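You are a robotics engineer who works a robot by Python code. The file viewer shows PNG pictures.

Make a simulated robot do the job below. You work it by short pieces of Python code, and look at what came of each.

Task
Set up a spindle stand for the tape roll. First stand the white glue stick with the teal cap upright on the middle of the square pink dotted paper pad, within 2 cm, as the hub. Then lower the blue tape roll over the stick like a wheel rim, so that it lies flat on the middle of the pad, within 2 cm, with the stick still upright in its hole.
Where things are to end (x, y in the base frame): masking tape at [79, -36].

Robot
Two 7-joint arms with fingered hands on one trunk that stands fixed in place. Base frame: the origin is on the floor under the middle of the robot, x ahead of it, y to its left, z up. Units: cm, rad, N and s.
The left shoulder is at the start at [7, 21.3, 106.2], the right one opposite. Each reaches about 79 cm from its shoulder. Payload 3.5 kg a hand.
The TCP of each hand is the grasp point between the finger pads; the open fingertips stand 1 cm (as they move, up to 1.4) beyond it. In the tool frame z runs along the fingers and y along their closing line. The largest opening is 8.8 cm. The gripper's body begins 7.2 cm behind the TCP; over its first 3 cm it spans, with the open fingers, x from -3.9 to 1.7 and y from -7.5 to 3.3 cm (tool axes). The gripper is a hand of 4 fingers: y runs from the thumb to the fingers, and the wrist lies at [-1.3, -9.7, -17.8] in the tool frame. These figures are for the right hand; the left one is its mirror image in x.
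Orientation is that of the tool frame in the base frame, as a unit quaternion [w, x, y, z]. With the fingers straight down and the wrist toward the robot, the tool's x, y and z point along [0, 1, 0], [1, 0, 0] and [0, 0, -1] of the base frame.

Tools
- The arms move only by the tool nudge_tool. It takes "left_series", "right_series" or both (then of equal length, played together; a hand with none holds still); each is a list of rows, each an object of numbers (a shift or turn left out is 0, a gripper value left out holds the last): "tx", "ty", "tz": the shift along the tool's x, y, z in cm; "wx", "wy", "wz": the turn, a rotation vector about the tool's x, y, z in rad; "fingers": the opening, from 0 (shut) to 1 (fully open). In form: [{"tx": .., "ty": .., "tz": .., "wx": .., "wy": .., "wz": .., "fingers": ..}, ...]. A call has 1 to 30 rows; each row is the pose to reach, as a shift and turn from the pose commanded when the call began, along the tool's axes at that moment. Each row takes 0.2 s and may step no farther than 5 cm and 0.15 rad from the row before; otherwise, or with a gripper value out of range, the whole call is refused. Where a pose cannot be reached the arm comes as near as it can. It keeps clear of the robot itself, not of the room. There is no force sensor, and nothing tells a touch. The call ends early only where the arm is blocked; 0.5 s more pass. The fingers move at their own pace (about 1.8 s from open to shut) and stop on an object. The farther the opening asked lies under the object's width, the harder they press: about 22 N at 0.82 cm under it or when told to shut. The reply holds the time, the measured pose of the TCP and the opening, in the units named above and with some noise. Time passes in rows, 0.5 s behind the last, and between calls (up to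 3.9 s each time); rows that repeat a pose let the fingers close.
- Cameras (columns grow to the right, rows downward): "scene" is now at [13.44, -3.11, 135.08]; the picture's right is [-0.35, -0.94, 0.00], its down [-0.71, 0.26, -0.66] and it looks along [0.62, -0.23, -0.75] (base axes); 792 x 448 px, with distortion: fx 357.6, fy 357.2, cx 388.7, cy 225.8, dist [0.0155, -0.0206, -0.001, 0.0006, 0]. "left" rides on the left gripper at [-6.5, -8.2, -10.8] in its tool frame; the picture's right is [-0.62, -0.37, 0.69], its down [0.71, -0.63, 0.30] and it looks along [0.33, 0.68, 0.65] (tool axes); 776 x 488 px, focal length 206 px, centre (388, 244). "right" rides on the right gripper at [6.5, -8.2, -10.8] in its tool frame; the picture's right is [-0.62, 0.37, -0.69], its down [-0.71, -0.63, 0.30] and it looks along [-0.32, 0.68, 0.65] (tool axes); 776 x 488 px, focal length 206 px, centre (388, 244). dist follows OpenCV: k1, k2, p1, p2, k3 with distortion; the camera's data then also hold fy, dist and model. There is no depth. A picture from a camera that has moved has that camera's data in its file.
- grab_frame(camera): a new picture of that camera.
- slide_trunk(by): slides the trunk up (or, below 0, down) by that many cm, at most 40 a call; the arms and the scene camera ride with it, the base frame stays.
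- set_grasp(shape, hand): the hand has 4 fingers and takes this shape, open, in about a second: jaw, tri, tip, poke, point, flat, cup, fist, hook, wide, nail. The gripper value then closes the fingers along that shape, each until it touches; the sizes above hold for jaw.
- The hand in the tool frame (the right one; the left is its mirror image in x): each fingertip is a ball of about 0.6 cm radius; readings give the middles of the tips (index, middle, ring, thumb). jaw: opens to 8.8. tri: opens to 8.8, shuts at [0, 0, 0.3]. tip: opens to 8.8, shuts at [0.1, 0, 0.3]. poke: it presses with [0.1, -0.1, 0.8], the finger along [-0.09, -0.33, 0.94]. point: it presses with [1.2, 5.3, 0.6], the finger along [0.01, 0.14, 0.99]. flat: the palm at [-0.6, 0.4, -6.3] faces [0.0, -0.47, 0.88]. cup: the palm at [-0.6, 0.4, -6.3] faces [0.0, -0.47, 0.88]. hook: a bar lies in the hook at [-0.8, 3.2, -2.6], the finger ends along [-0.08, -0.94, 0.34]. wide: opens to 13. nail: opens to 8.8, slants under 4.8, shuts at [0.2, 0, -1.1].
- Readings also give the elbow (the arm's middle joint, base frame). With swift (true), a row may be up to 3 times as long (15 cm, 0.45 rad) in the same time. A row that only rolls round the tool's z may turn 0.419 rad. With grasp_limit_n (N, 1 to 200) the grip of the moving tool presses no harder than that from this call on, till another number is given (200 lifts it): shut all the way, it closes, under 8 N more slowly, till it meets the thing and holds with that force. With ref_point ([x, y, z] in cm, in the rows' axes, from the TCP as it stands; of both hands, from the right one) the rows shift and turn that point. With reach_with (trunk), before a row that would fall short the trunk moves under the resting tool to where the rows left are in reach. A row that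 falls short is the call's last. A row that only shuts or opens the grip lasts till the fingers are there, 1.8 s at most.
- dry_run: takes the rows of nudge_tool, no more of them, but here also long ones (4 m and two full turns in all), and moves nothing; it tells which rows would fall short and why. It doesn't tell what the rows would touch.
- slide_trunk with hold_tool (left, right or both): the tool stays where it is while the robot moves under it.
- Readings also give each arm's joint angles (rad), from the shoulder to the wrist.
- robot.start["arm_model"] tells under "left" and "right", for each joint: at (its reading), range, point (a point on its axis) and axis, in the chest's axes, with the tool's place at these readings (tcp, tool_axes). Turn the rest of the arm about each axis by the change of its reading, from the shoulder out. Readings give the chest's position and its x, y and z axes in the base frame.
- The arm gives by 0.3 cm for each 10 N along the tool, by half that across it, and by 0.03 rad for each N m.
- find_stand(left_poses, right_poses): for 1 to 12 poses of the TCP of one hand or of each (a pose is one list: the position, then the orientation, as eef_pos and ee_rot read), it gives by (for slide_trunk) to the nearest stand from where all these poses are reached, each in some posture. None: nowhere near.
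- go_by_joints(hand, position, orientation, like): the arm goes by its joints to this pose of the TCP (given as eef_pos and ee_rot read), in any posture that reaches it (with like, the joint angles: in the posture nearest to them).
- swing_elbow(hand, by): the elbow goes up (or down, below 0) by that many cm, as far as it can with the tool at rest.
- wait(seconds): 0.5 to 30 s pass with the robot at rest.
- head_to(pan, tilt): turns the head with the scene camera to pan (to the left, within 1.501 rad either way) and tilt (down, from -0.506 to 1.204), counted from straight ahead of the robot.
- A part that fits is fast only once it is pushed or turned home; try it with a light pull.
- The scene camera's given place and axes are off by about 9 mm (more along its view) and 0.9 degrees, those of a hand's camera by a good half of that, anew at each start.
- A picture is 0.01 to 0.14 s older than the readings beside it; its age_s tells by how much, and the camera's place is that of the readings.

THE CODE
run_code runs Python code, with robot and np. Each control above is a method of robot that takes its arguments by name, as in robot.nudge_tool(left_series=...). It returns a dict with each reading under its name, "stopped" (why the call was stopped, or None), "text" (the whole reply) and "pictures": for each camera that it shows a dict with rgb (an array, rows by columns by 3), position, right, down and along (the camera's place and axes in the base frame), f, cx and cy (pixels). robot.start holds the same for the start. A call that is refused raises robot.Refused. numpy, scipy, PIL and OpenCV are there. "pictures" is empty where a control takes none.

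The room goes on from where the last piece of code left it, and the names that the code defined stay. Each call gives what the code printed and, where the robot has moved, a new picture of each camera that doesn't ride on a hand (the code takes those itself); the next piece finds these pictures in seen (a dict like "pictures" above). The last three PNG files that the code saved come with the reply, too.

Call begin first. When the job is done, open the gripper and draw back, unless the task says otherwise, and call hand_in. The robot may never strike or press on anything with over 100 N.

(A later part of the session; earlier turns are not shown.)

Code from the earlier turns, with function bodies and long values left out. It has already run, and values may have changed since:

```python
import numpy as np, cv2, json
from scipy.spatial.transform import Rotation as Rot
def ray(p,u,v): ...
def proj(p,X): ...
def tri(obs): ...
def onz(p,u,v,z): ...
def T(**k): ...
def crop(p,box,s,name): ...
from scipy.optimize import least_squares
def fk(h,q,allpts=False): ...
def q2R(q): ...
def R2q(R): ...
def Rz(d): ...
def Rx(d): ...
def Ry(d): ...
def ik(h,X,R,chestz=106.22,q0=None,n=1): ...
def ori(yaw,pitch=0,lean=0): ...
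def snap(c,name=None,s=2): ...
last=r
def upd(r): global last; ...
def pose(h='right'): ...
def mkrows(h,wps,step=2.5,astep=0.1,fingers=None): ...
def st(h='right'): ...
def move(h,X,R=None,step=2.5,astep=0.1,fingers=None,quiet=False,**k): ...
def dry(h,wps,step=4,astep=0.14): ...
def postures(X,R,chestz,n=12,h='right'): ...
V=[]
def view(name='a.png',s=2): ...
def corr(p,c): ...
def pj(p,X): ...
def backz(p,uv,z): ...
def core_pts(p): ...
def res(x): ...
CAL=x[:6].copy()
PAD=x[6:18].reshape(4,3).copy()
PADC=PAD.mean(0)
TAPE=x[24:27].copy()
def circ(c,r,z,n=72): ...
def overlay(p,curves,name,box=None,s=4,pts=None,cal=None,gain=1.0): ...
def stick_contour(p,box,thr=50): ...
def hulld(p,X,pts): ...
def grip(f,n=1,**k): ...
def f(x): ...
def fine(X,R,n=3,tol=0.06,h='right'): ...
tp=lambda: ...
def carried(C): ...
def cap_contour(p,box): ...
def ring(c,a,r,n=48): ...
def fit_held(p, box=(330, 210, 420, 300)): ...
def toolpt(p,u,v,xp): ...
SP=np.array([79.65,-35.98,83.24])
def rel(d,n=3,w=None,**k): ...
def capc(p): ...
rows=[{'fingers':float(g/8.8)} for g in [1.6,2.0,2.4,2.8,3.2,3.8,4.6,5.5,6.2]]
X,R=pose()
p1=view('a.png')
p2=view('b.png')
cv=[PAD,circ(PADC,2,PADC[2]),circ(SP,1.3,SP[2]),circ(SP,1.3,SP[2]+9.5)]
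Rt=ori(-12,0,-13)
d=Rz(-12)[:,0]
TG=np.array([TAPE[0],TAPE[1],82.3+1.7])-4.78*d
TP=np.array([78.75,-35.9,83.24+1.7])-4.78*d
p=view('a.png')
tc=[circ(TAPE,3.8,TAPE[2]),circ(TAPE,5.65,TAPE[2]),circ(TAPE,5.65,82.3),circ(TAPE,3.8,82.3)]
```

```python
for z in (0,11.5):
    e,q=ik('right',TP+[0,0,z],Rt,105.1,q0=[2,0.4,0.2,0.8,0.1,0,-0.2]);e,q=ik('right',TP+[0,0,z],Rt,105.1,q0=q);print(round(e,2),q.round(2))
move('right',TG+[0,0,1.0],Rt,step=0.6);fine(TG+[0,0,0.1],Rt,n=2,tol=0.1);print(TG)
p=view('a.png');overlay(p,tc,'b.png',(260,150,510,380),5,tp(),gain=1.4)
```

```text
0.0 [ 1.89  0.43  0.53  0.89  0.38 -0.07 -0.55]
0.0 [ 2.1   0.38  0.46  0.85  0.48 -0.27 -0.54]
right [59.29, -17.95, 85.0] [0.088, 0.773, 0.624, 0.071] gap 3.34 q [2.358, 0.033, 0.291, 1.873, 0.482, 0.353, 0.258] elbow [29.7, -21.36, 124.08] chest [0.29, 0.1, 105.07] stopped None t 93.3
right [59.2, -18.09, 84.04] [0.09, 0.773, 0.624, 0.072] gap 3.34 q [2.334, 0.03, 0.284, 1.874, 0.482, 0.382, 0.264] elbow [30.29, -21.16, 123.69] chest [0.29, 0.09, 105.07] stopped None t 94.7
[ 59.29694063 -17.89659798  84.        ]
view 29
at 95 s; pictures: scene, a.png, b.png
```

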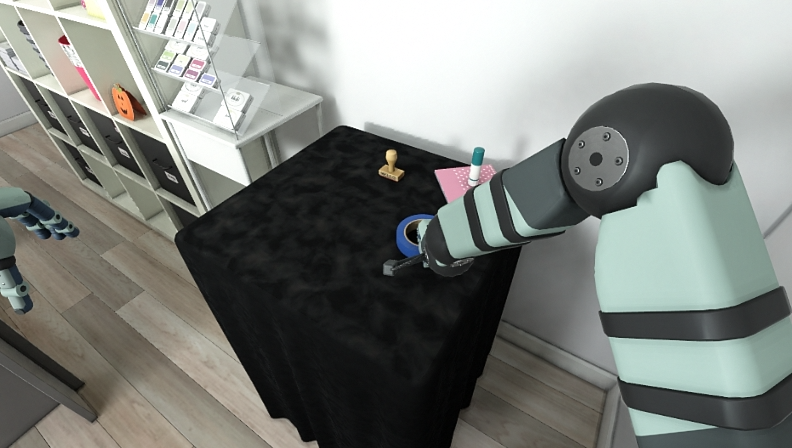

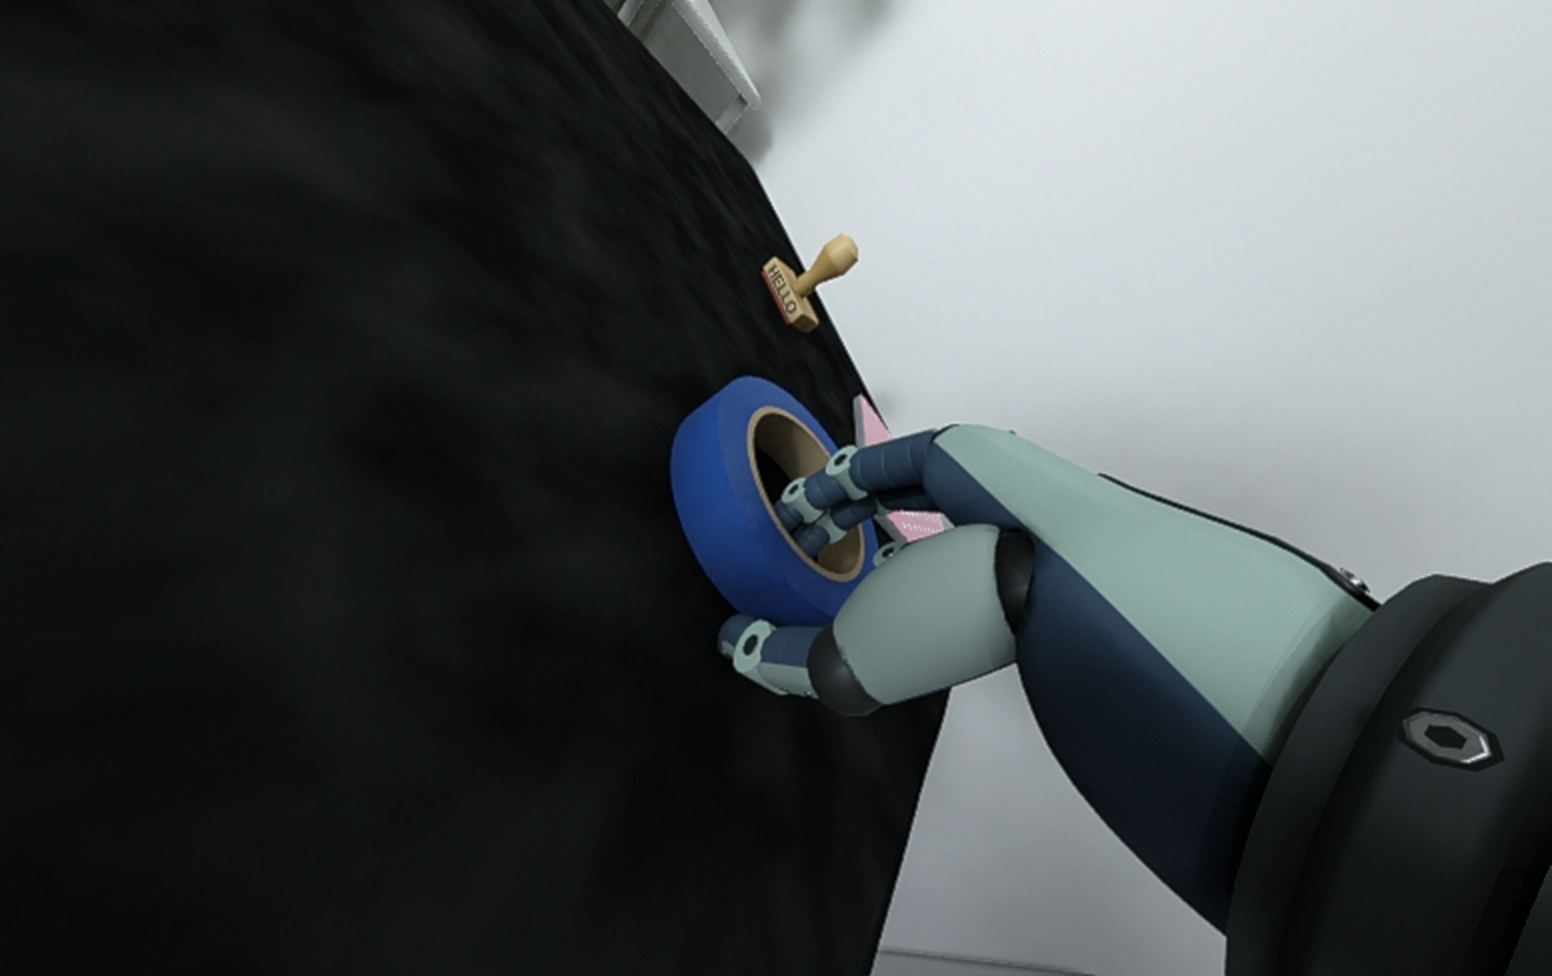

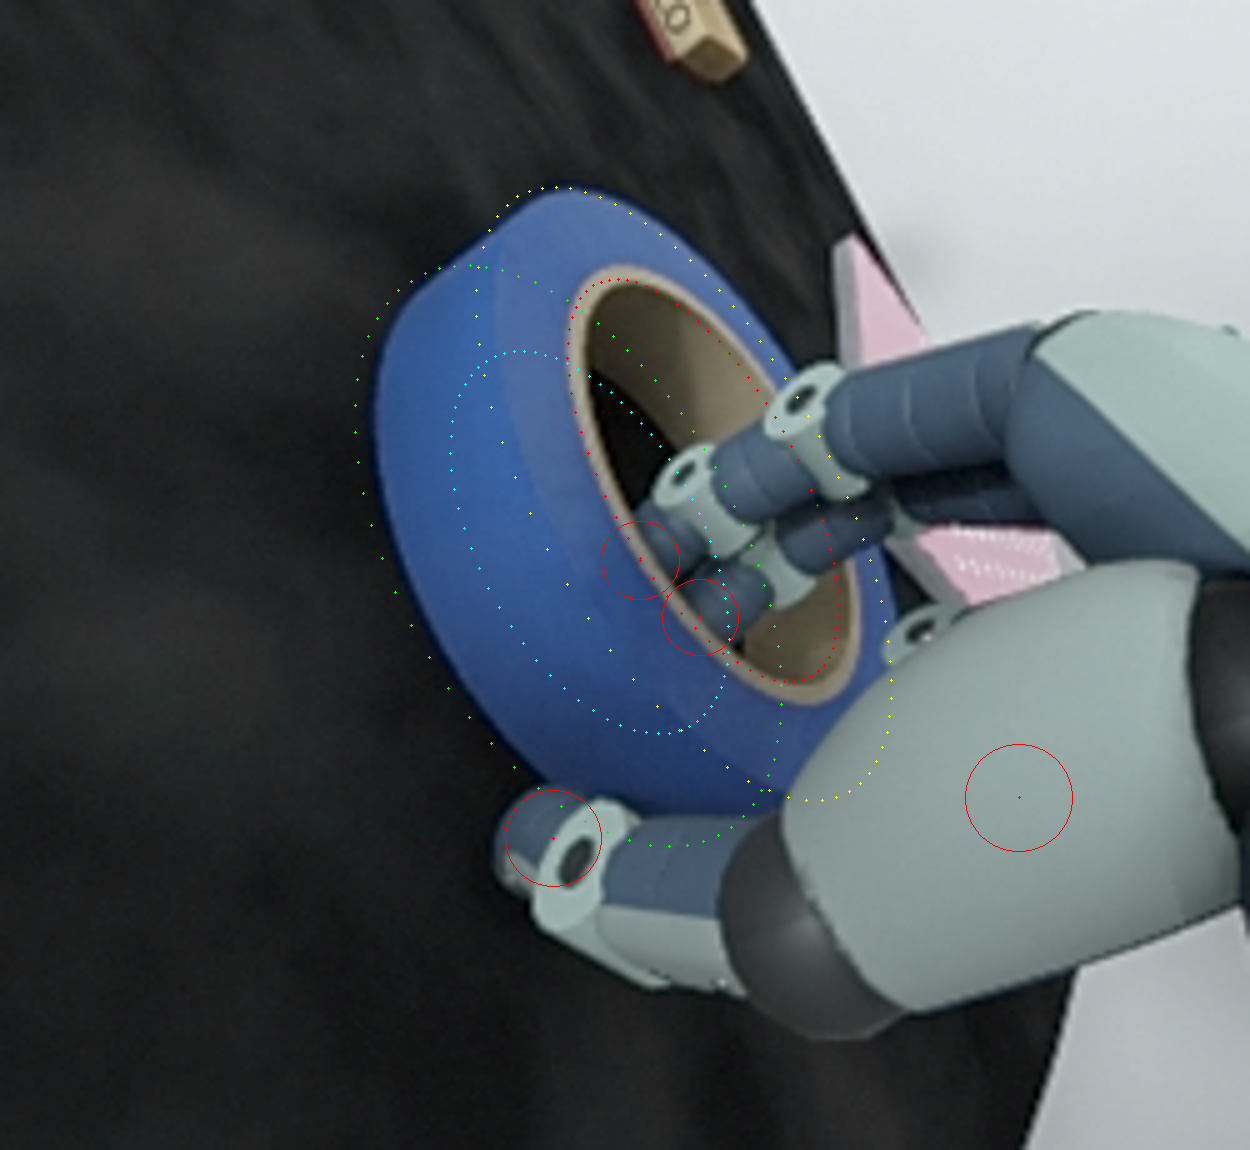

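```python
def blue_edge(p):
    im=cv2.resize(p['rgb'].astype(np.float32),None,fx=4,fy=4,interpolation=cv2.INTER_CUBIC)
    R_,G_,B_=im[...,0],im[...,1],im[...,2]
    m=((B_-R_>30)&(B_>1.55*G_)).astype(np.uint8);m=cv2.morphologyEx(m,cv2.MORPH_OPEN,np.ones((9,9),np.uint8))
    cs=cv2.findContours(m,cv2.RETR_EXTERNAL,cv2.CHAIN_APPROX_NONE)[0]
    c=max(cs,key=cv2.contourArea)[:,0];h=cv2.convexHull(c)
    dd=np.array([cv2.pointPolygonTest(h,(float(u),float(v)),True) for u,v in c[::6]])
    return ((c[::6]+.5)/4-.5)[dd<3]
def fit_roll(p,c0,a0=(0,0,1)):
    q=corr(p,CAL);cp=core_pts(p);cp=cp[::max(1,len(cp)//70)];be=blue_edge(p)
    be=be[(be[:,1]<305)&(be[:,0]<420)]
    def f(x):
        a=np.array([x[3],x[4],1.]);a/=np.linalg.norm(a);c=x[:3]
        return np.r_[hulld(q,ring(c,a,4.15,90),cp),hulld(q,np.r_[ring(c,a,5.67,90),ring(c-2.55*a,a,5.67,90)],be)]
    o=least_squares(f,np.r_[c0,a0[0]/a0[2]+1e-3,a0[1]/a0[2]+1e-3],loss='cauchy',f_scale=0.7,x_scale=[1,1,1,.2,.2],jac='3-point')
    x=o.x;a=np.array([x[3],x[4],1.]);a/=np.linalg.norm(a)
    print('roll top centre',x[:3].round(2),'tilt deg',np.degrees(x[3:]).round(1),'med',np.median(np.abs(o.fun)).round(2),'tool',(p['R'].T@(x[:3]-p['X'])).round(2))
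    return x[:3],a
def rollc(c,a): return [ring(c,a,4.15,72),ring(c,a,5.67,72),ring(c-2.55*a,a,5.67,72)]
fit_roll(V[28],TAPE);fit_roll(V[29],TAPE)
rel([0.1,0.15,0])
grip(2.2/8.8,grasp_limit_n=14);grip(0.0,n=3);st()
p=view('a.png');c,a=fit_roll(p,TAPE)
overlay(p,rollc(c,a),'a.png',(260,150,510,380),4,tp(),gain=1.4)
rel([0,0,2],n=5);print(last['right_fingertips'])
p=view('b.png');c,a=fit_roll(p,TAPE+[0,0,2])
overlay(p,rollc(c,a),'b.png',(260,150,510,380),4,tp(),gain=1.4)
```

```text
roll top centre [ 63.86 -18.93  84.97] tilt deg [-0.4  0.1] med 0.13 tool [-0.1   3.93  4.11]
roll top centre [ 64.09 -19.12  84.99] tilt deg [-0.7  0.8] med 0.18 tool [0.02 5.09 0.22]
[59.36, -17.88, 83.9] [0.09, 0.773, 0.624, 0.072] 3.34 None
grip 0.25 gap 2.12 [[0.72, 1.64, 0.29], [-0.72, 1.7, 0.39], [-2.1, -0.56, -4.57], [-0.03, -1.67, 0.26]] None
grip 0.0 gap 1.22 [[0.83, 1.33, 0.36], [-0.71, 1.16, 0.28], [-2.08, -0.64, -5.25], [0.07, -1.19, 0.19]] None
right [59.36, -17.89, 83.86] [0.09, 0.773, 0.624, 0.072] gap 1.22 q [2.327, 0.024, 0.288, 1.866, 0.483, 0.379, 0.267] elbow [30.47, -21.18, 123.32] chest [0.31, 0.11, 105.07] stopped None t 98.4
view 30
roll top centre [ 63.86 -19.02  84.91] tilt deg [-0.2  0.3] med 0.12 tool [-0.16  4.75  0.04]
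[59.4, -17.76, 86.14] [0.091, 0.773, 0.624, 0.072] 1.22 None
[[0.83, 1.33, 0.36], [-0.71, 1.16, 0.28], [-1.98, -0.33, -5.51], [0.07, -1.19, 0.19]]
view 31
roll top centre [ 63.92 -18.87  86.96] tilt deg [ 0.1 -0.9] med 0.13 tool [-0.14  4.72  0.28]
at 100 s; pictures: scene, a.png, b.png
```

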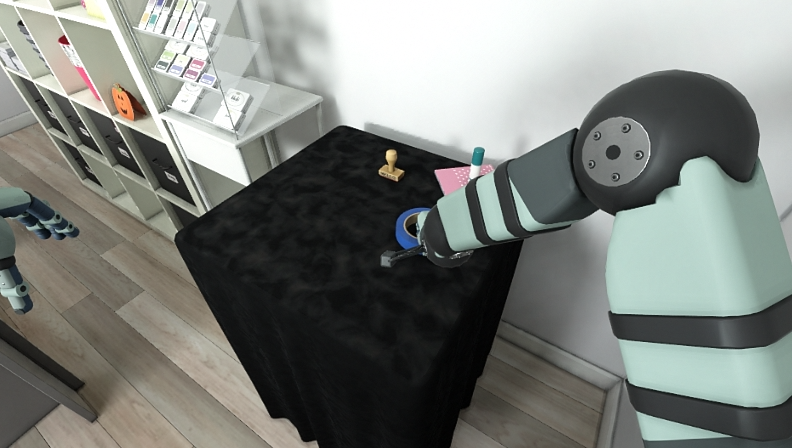

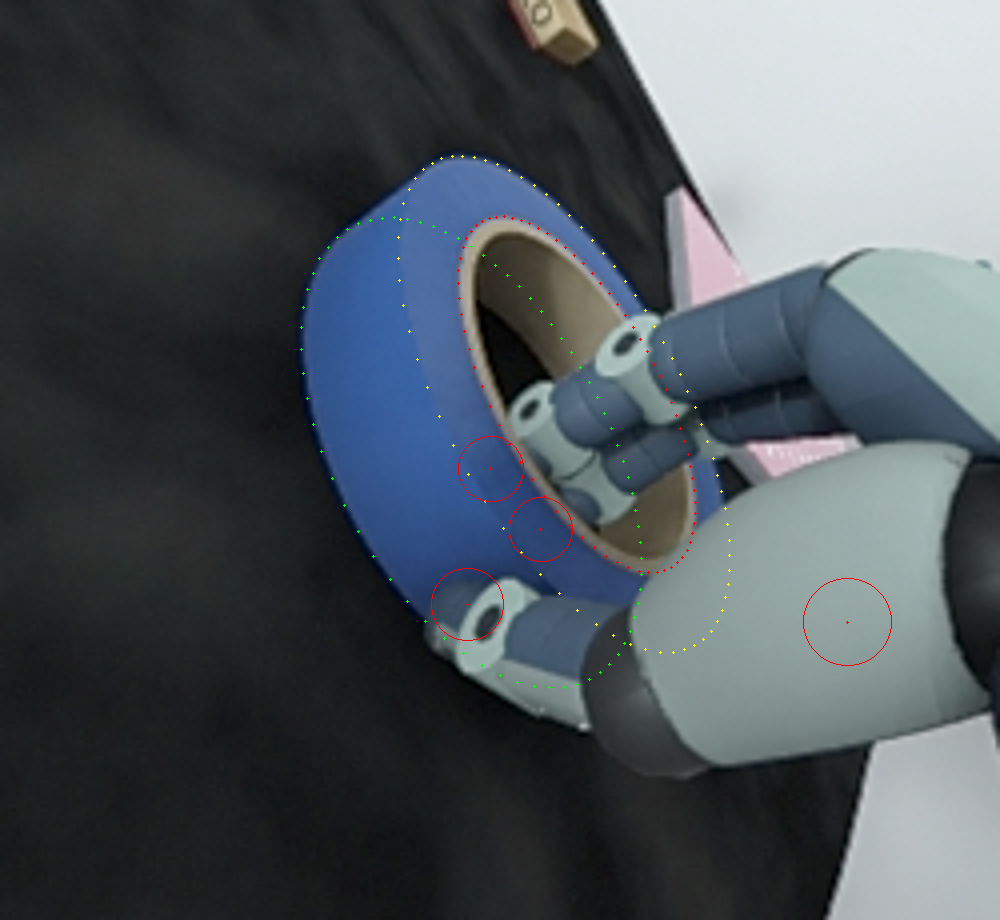

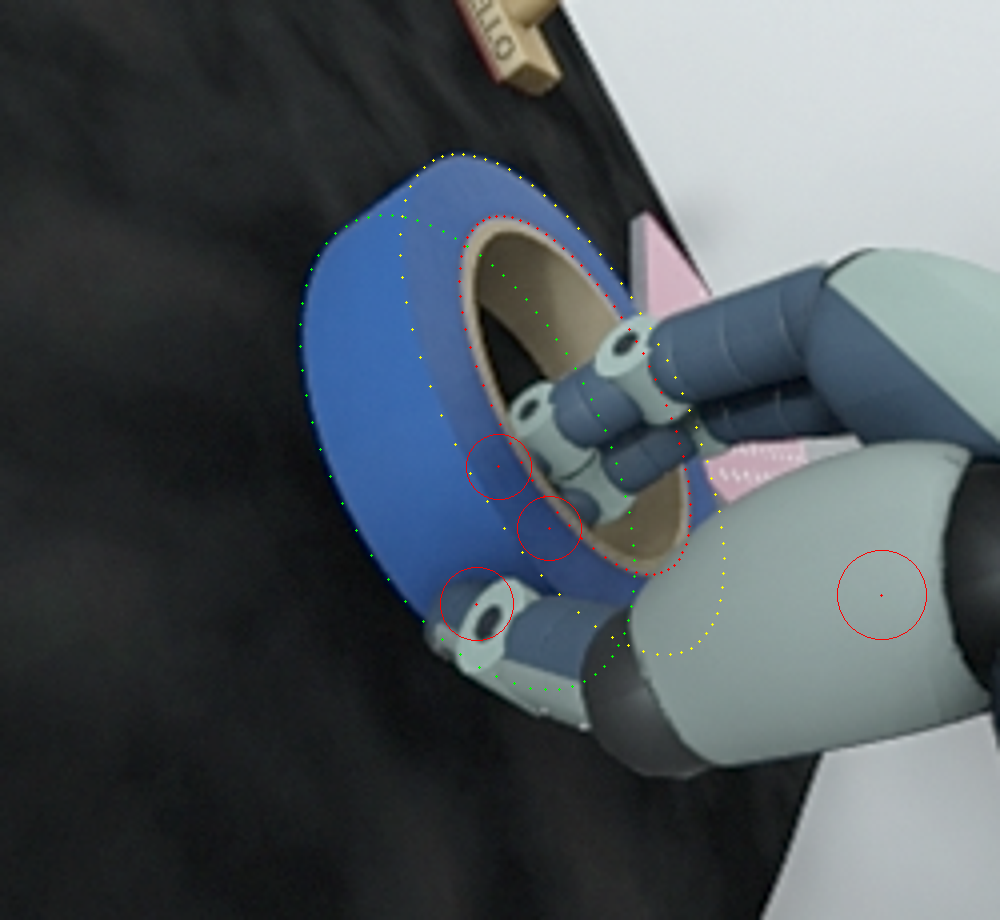

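```python
move('right',[60,-18.5,97],Rt,step=1.0)
p=view('a.png');X,R=pose();c,a=fit_roll(p,X+R@[-0.15,4.73,0.15])
move('right',[67,-33,97],Rt,step=1.2)
p=view('a.png');X,R=pose();c,a=fit_roll(p,X+R@[-0.15,4.73,0.15])
SP=np.array([79.65,-36.08,83.24]);cv=[circ(SP,1.3,SP[2]),circ(SP,1.3,SP[2]+9.5),PAD]
overlay(p,rollc(c,a)+cv,'b.png',(220,150,510,380),4,gain=1.4)
```

```text
right [59.97, -18.58, 96.91] [0.086, 0.771, 0.626, 0.072] gap 1.21 q [2.634, 0.089, 0.305, 1.829, 0.471, 0.045, 0.136] elbow [23.66, -22.88, 129.46] chest [0.29, 0.09, 105.07] stopped None t 102.4
view 32
roll top centre [ 64.27 -19.58  97.94] tilt deg [ 0.7 -1.7] med 0.24 tool [-0.09  4.54 -0.02]
right [66.89, -33.18, 96.94] [0.084, 0.772, 0.626, 0.071] gap 1.16 q [2.466, 0.318, 0.084, 1.447, 0.243, -0.106, -0.211] elbow [26.77, -30.27, 125.31] chest [0.33, 0.04, 104.96] stopped None t 105.6
view 33
roll top centre [ 71.61 -34.5   97.46] tilt deg [-0.2 -2.6] med 0.41 tool [-0.32  4.88  0.56]
at 106 s; pictures: scene, a.png, b.png
```

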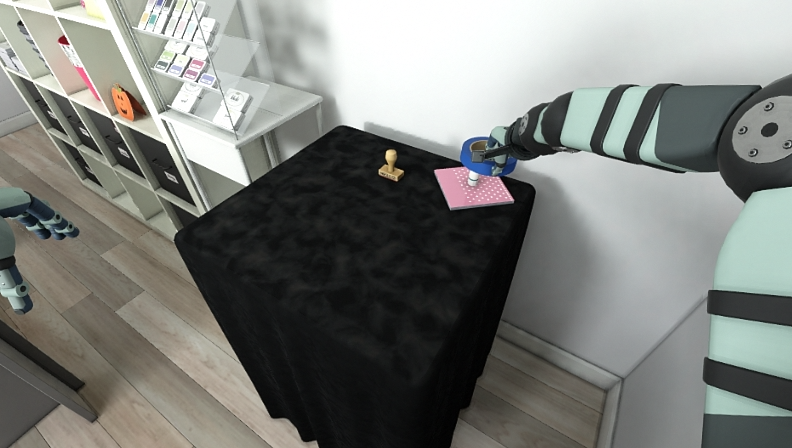

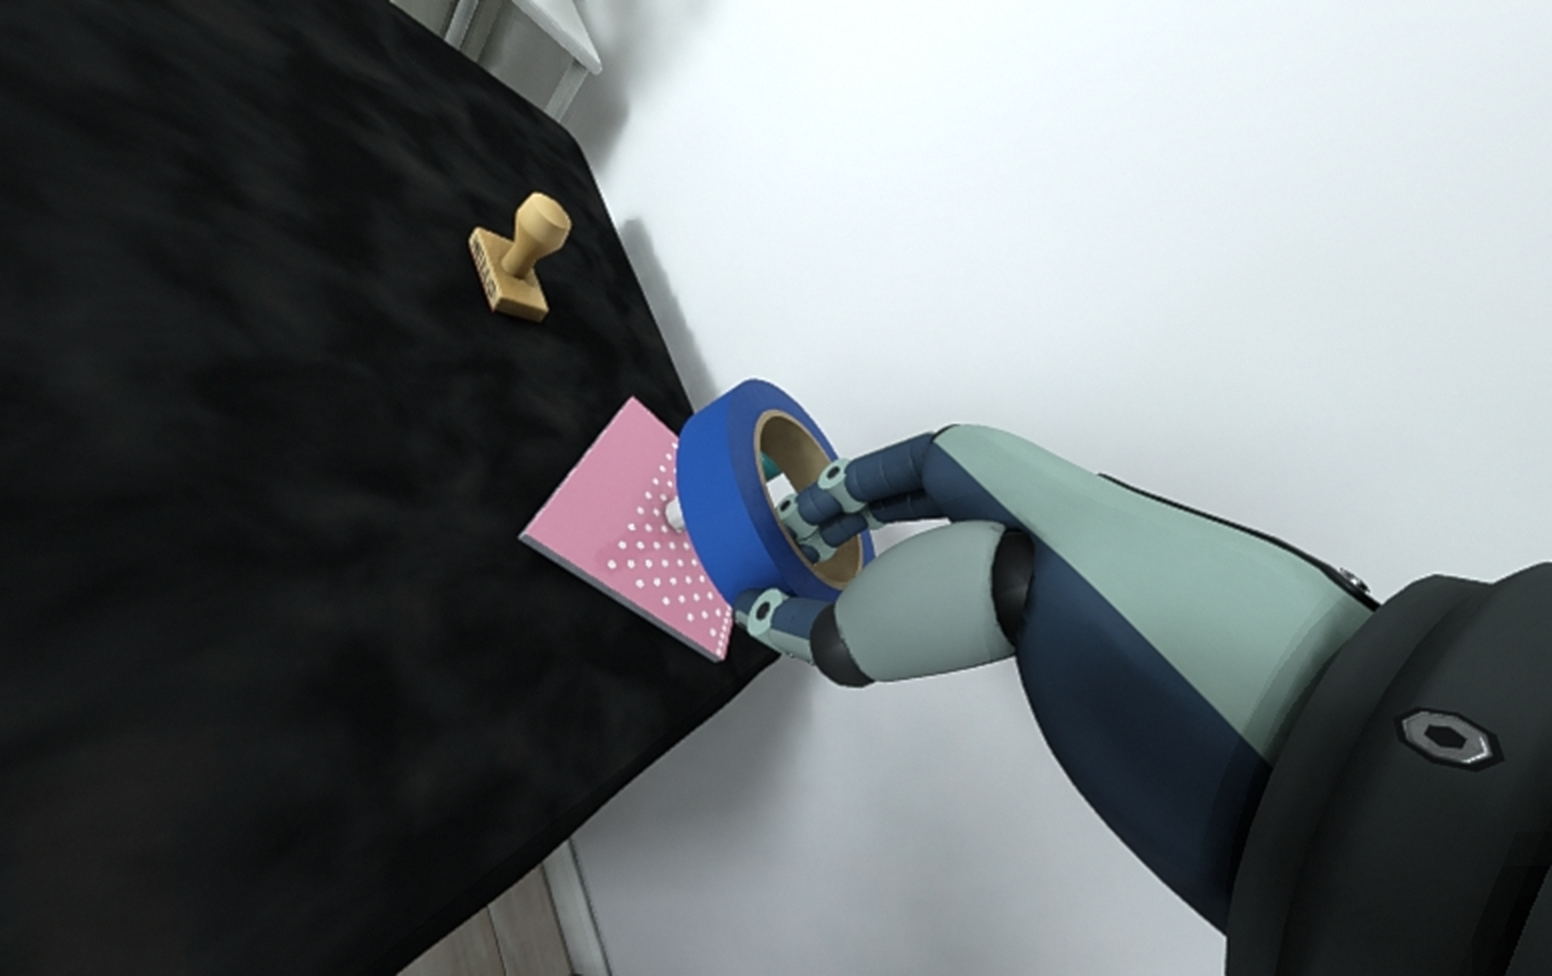

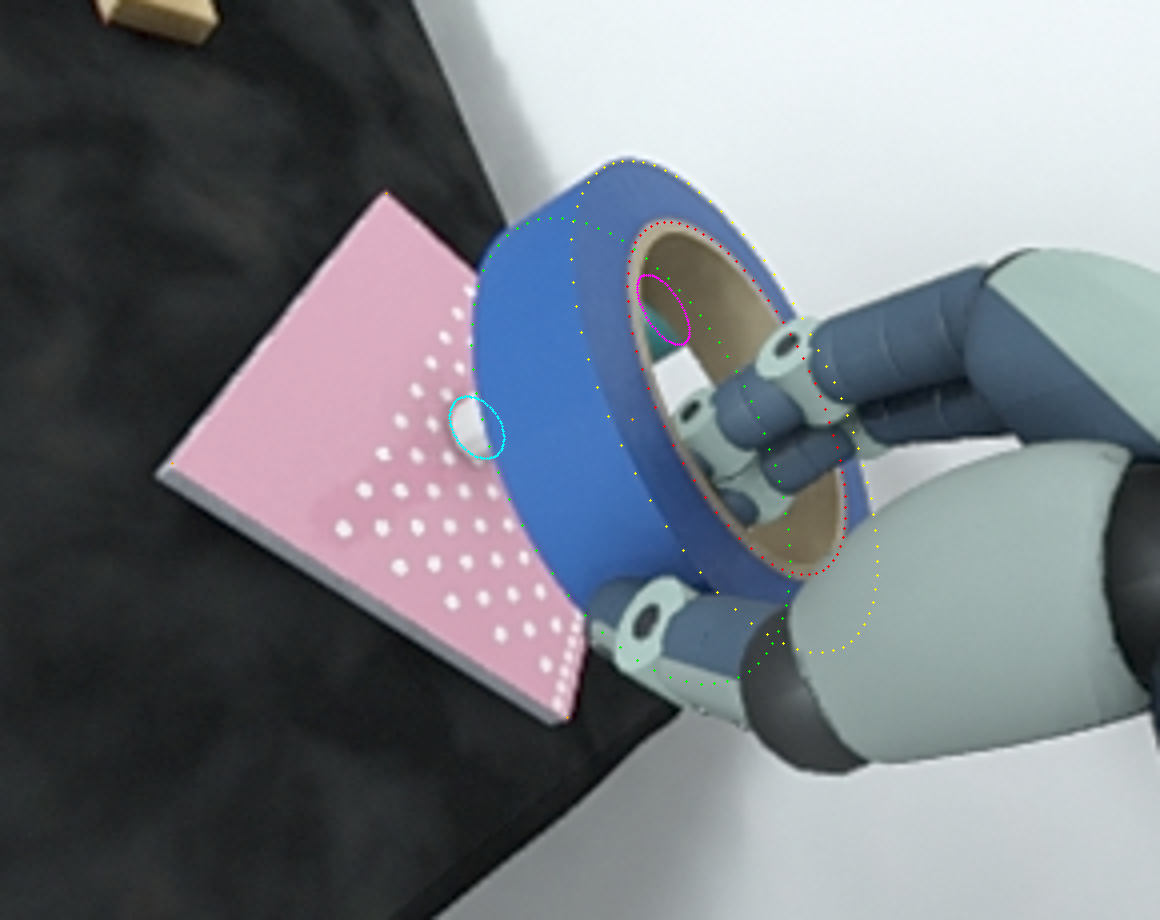

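```python
ct=np.array([-0.2,4.75,0.2])
w=np.cross([0,-np.radians(1.8),1],[0,0,1]);Rt2=Rot.from_rotvec(w).as_matrix()@Rt
RC=np.array([78.8,-35.95])
def tcp_for(ztop): return np.r_[RC,ztop]-Rt2@ct
move('right',tcp_for(97.6),Rt2,step=0.9);fine(tcp_for(97.0),Rt2,n=1)
for i in range(2):
    p=view('a.png');X,R=pose();c,a=fit_roll(p,X+R@ct)
overlay(p,rollc(c,a)+cv,'a.png',(220,150,510,380),4,gain=1.4)
crop(snap('scene'),(420,100,540,220),8,'c.png')
```

```text
right [74.36, -34.75, 96.73] [0.101, 0.772, 0.625, 0.062] gap 1.17 q [2.169, 0.248, 0.096, 0.918, 0.215, -0.33, -0.223] elbow [32.09, -28.22, 118.62] chest [0.36, 0.06, 104.96] stopped None t 108.6
right [74.43, -34.66, 95.99] [0.102, 0.769, 0.628, 0.059] gap 1.17 q [2.162, 0.248, 0.093, 0.929, 0.209, -0.316, -0.23] elbow [32.17, -28.36, 118.69] chest [0.36, 0.06, 104.96] stopped None t 109.6
view 34
roll top centre [ 79.17 -35.92  96.77] tilt deg [-0.3  0.9] med 0.41 tool [-0.29  4.94  0.39]
view 35
roll top centre [ 79.12 -35.91  96.78] tilt deg [0.2 0.7] med 0.44 tool [-0.3   4.89  0.36]
at 110 s; pictures: scene, a.png, c.png
```

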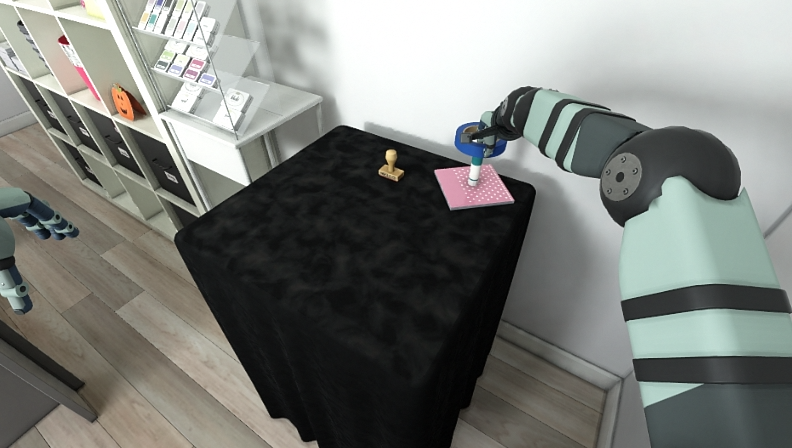

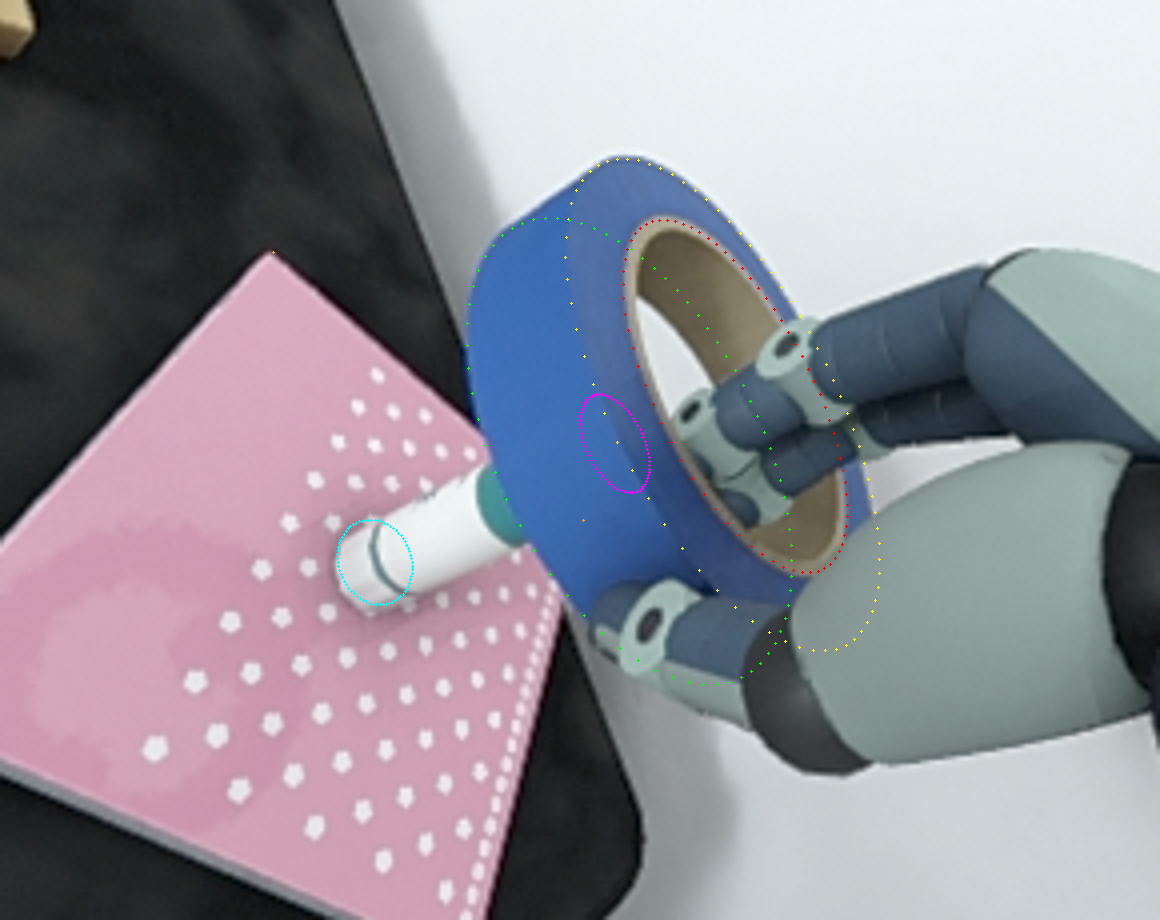

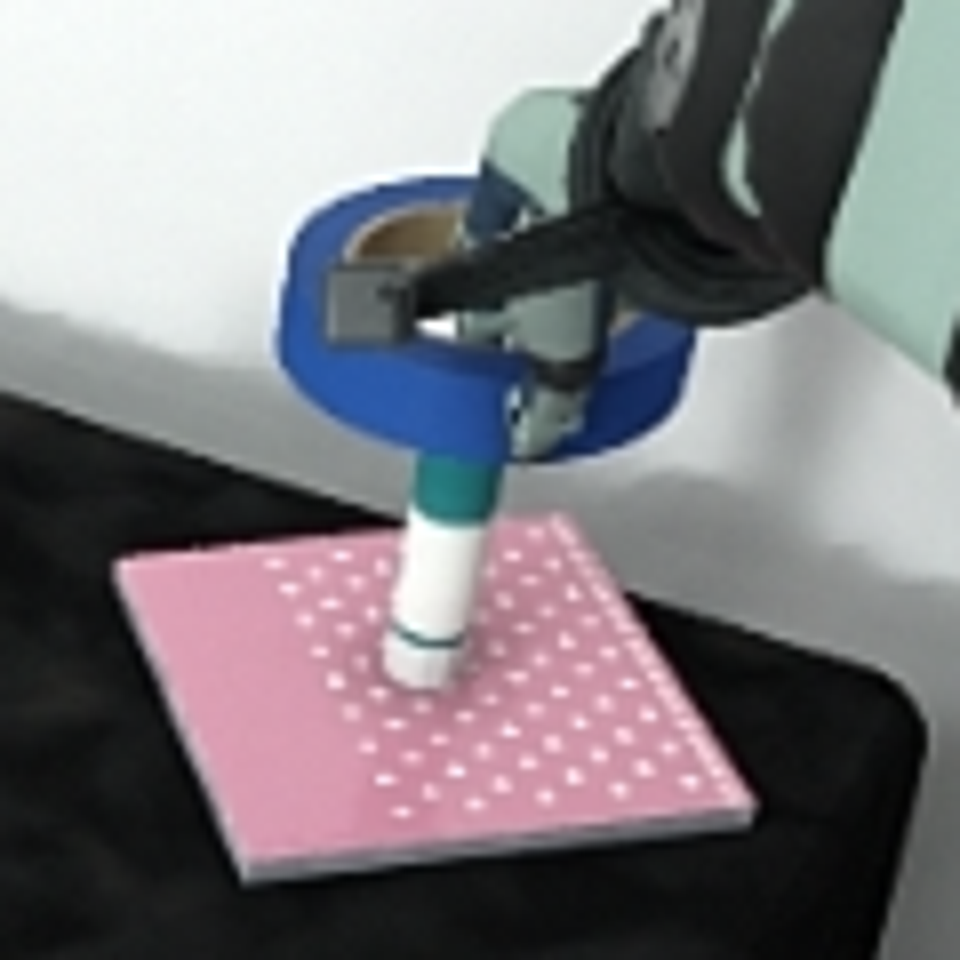

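```python
rel([-0.35,0,-0.3],n=2)
rel([0,0,-2.2],n=6);rel([0,0,-2.5],n=6)
p=view('a.png');X,R=pose();c,a=fit_roll(p,X+R@ct)
overlay(p,cv,'a.png',(220,150,510,380),4,gain=1.4)
crop(snap('scene'),(420,100,540,220),8,'c.png')
```

```text
[74.03, -34.71, 95.76] [0.102, 0.769, 0.628, 0.06] 1.17 None
[73.9, -34.64, 93.63] [0.102, 0.769, 0.628, 0.06] 1.17 None
[73.89, -34.66, 91.01] [0.102, 0.769, 0.628, 0.06] 1.17 None
view 36
roll top centre [ 78.69 -36.09  91.73] tilt deg [-0.3  0.3] med 0.38 tool [-0.45  5.02  0.47]
at 113 s; pictures: scene, a.png, c.png
```

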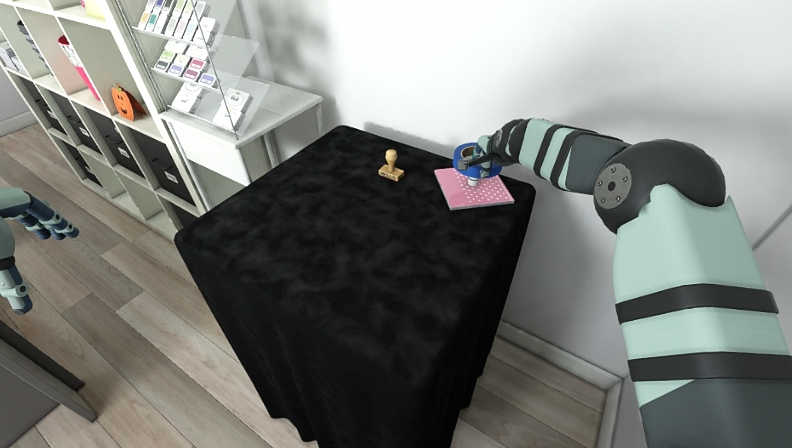

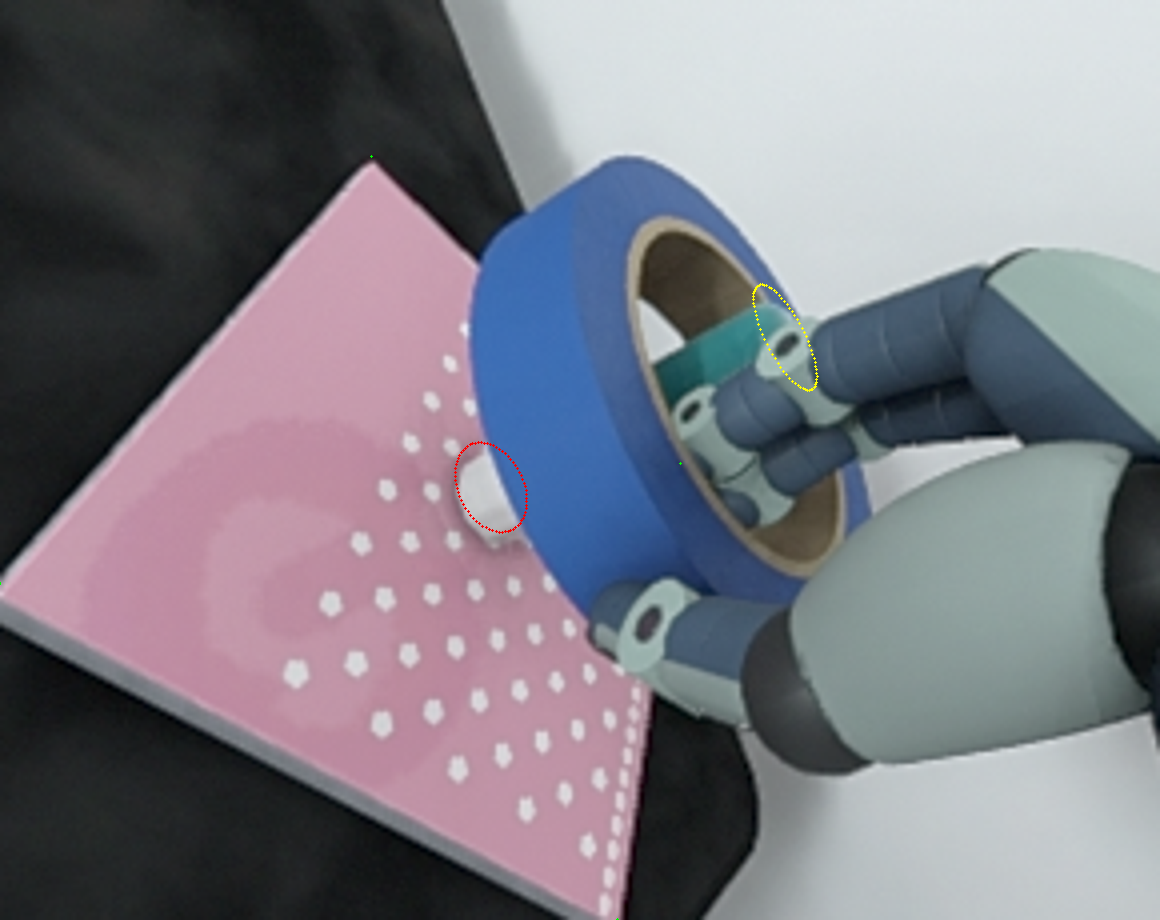

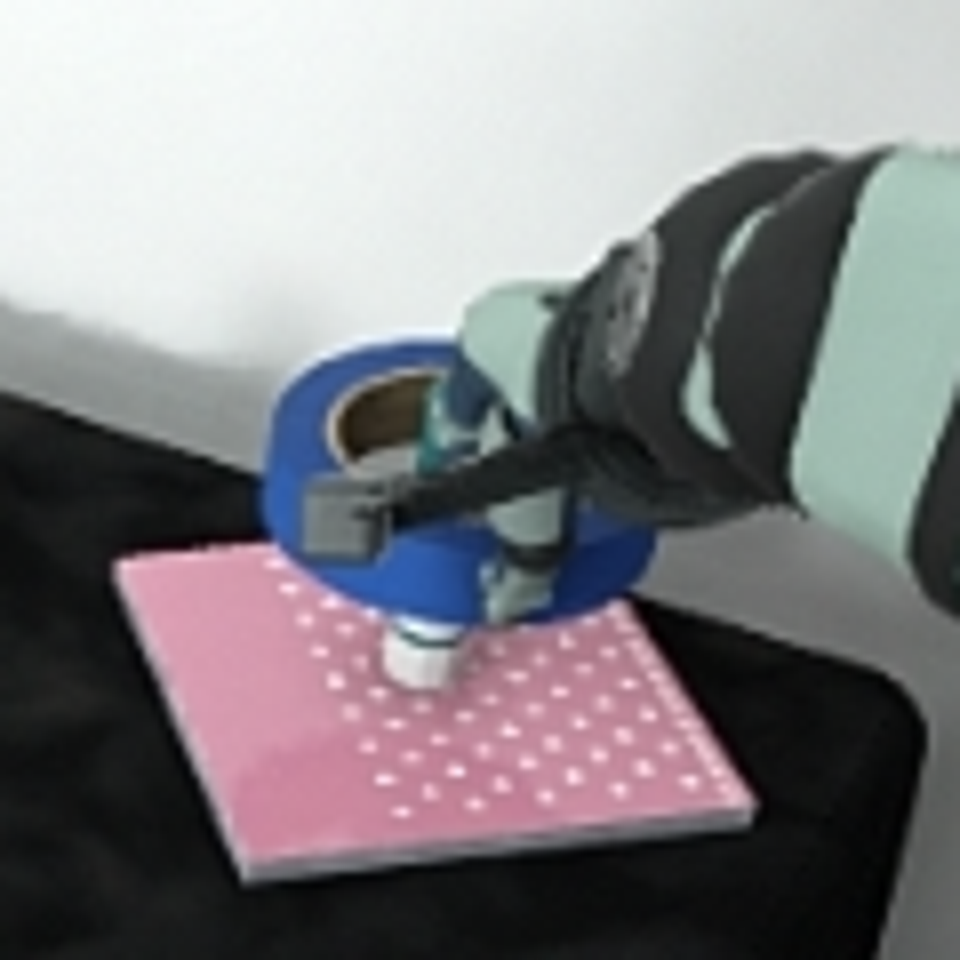

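```python
rel([0.05,0,-3],n=8);p=view('a.png');overlay(p,cv,'a.png',(220,130,530,380),4,gain=1.4)
X,R=pose();rel([74.0-X[0],-34.66-X[1],85.45-X[2]],n=8)
p=view('b.png');X,R=pose();c,a=fit_roll(p,X+R@ct)
overlay(p,cv,'b.png',(220,130,530,380),4,gain=1.4)
crop(snap('scene'),(420,100,540,220),8,'c.png')
```

```text
[74.1, -34.81, 88.0] [0.102, 0.769, 0.628, 0.06] 1.19 None
view 37
[73.97, -34.74, 85.46] [0.102, 0.769, 0.628, 0.06] 1.23 None
view 38
roll top centre [ 78.69 -35.9   86.28] tilt deg [-0.3  0.9] med 0.21 tool [-0.2   4.92  0.34]
at 118 s; pictures: scene, a.png, b.png, c.png
```

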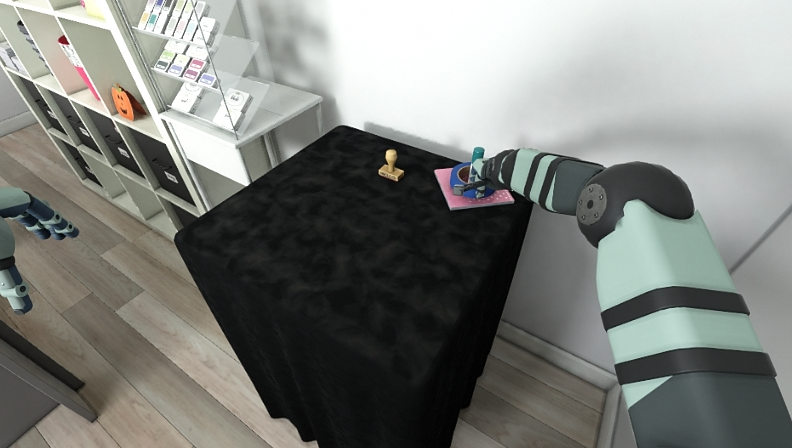

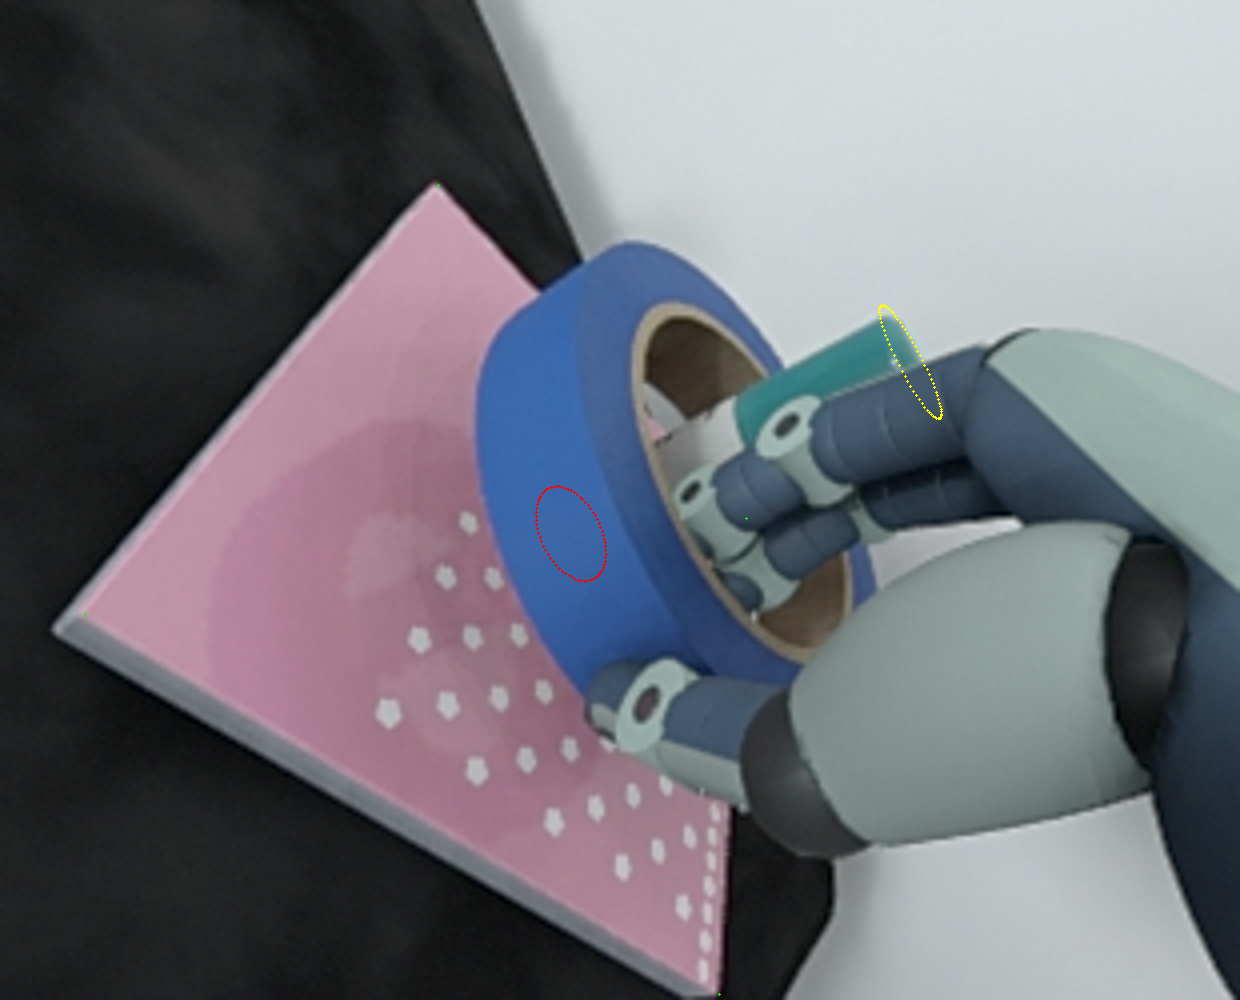

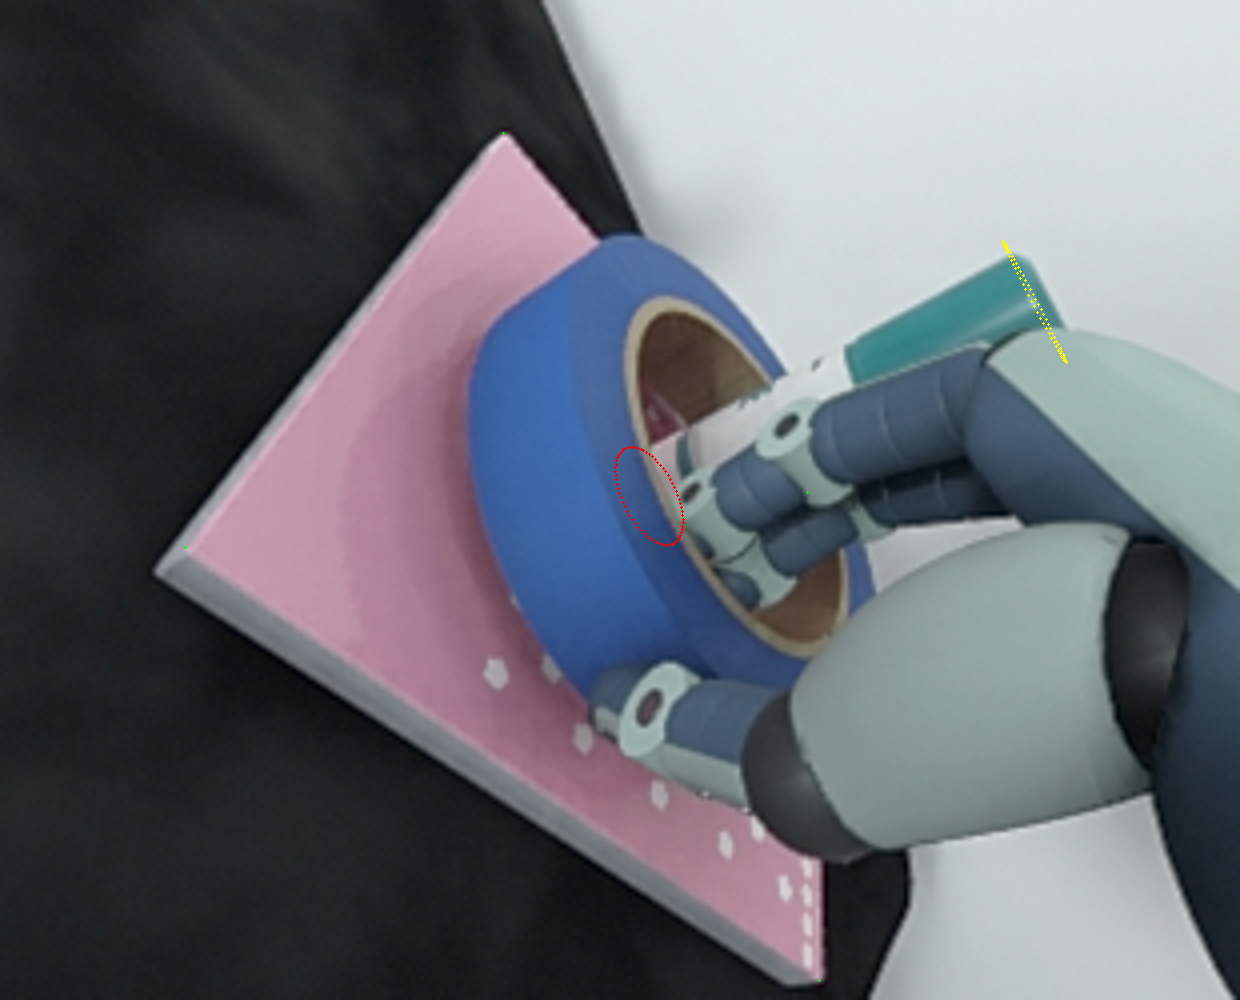

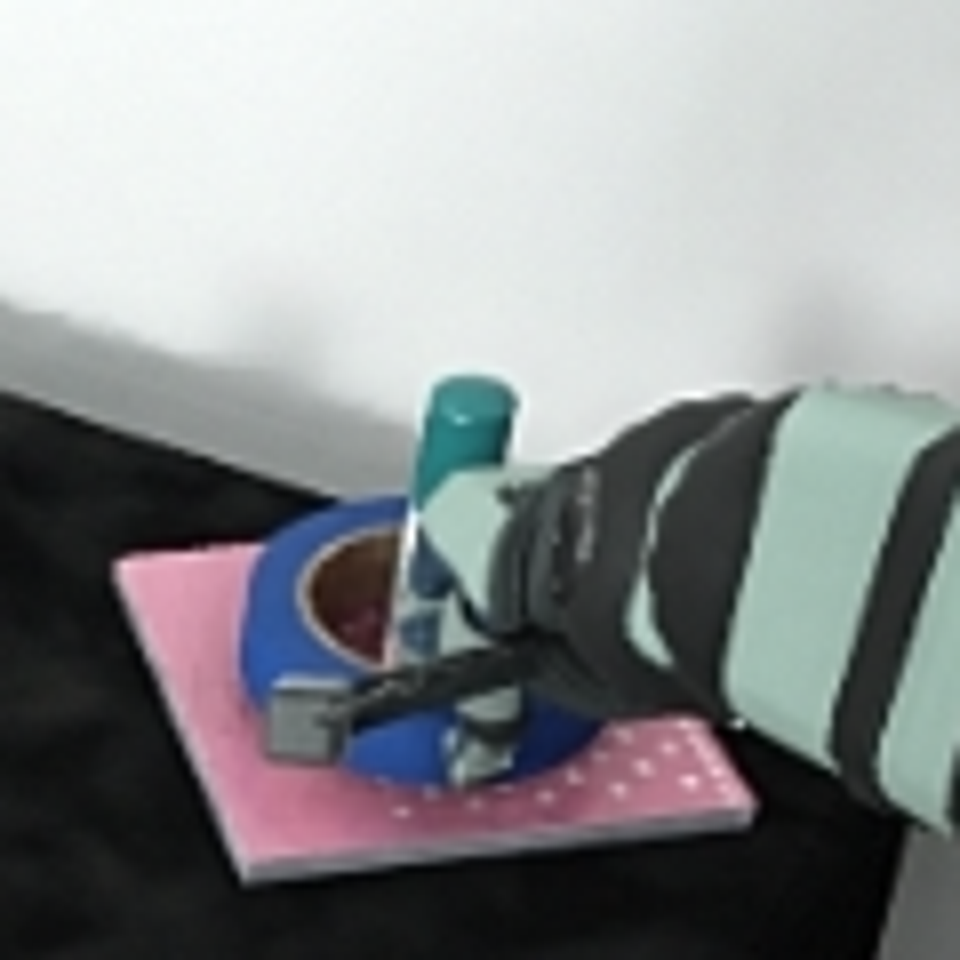

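```python
for dz in (0.3,0.2,0.2):
    rel([0,0,-dz],n=2);p=view('b.png');X,R=pose();c,a=fit_roll(p,X+R@ct)
overlay(p,cv,'b.png',(220,130,560,380),4,gain=1.4)
crop(snap('scene'),(420,100,540,220),8,'c.png')
```

```text
[73.94, -34.58, 85.11] [0.102, 0.769, 0.628, 0.06] 1.23 None
view 39
roll top centre [ 78.63 -35.83  85.99] tilt deg [-0.4  0.9] med 0.25 tool [-0.3   4.92  0.28]
[73.84, -34.56, 85.07] [0.102, 0.769, 0.628, 0.06] 1.03 None
view 40
roll top centre [ 78.62 -35.85  85.85] tilt deg [-0.3  0.6] med 0.17 tool [-0.31  4.99  0.4 ]
[73.84, -34.67, 84.87] [0.102, 0.769, 0.628, 0.06] 1.03 None
view 41
roll top centre [ 78.58 -35.84  85.66] tilt deg [-1.9  1.2] med 0.2 tool [-0.21  4.93  0.37]
at 120 s; pictures: scene, b.png, c.png
```

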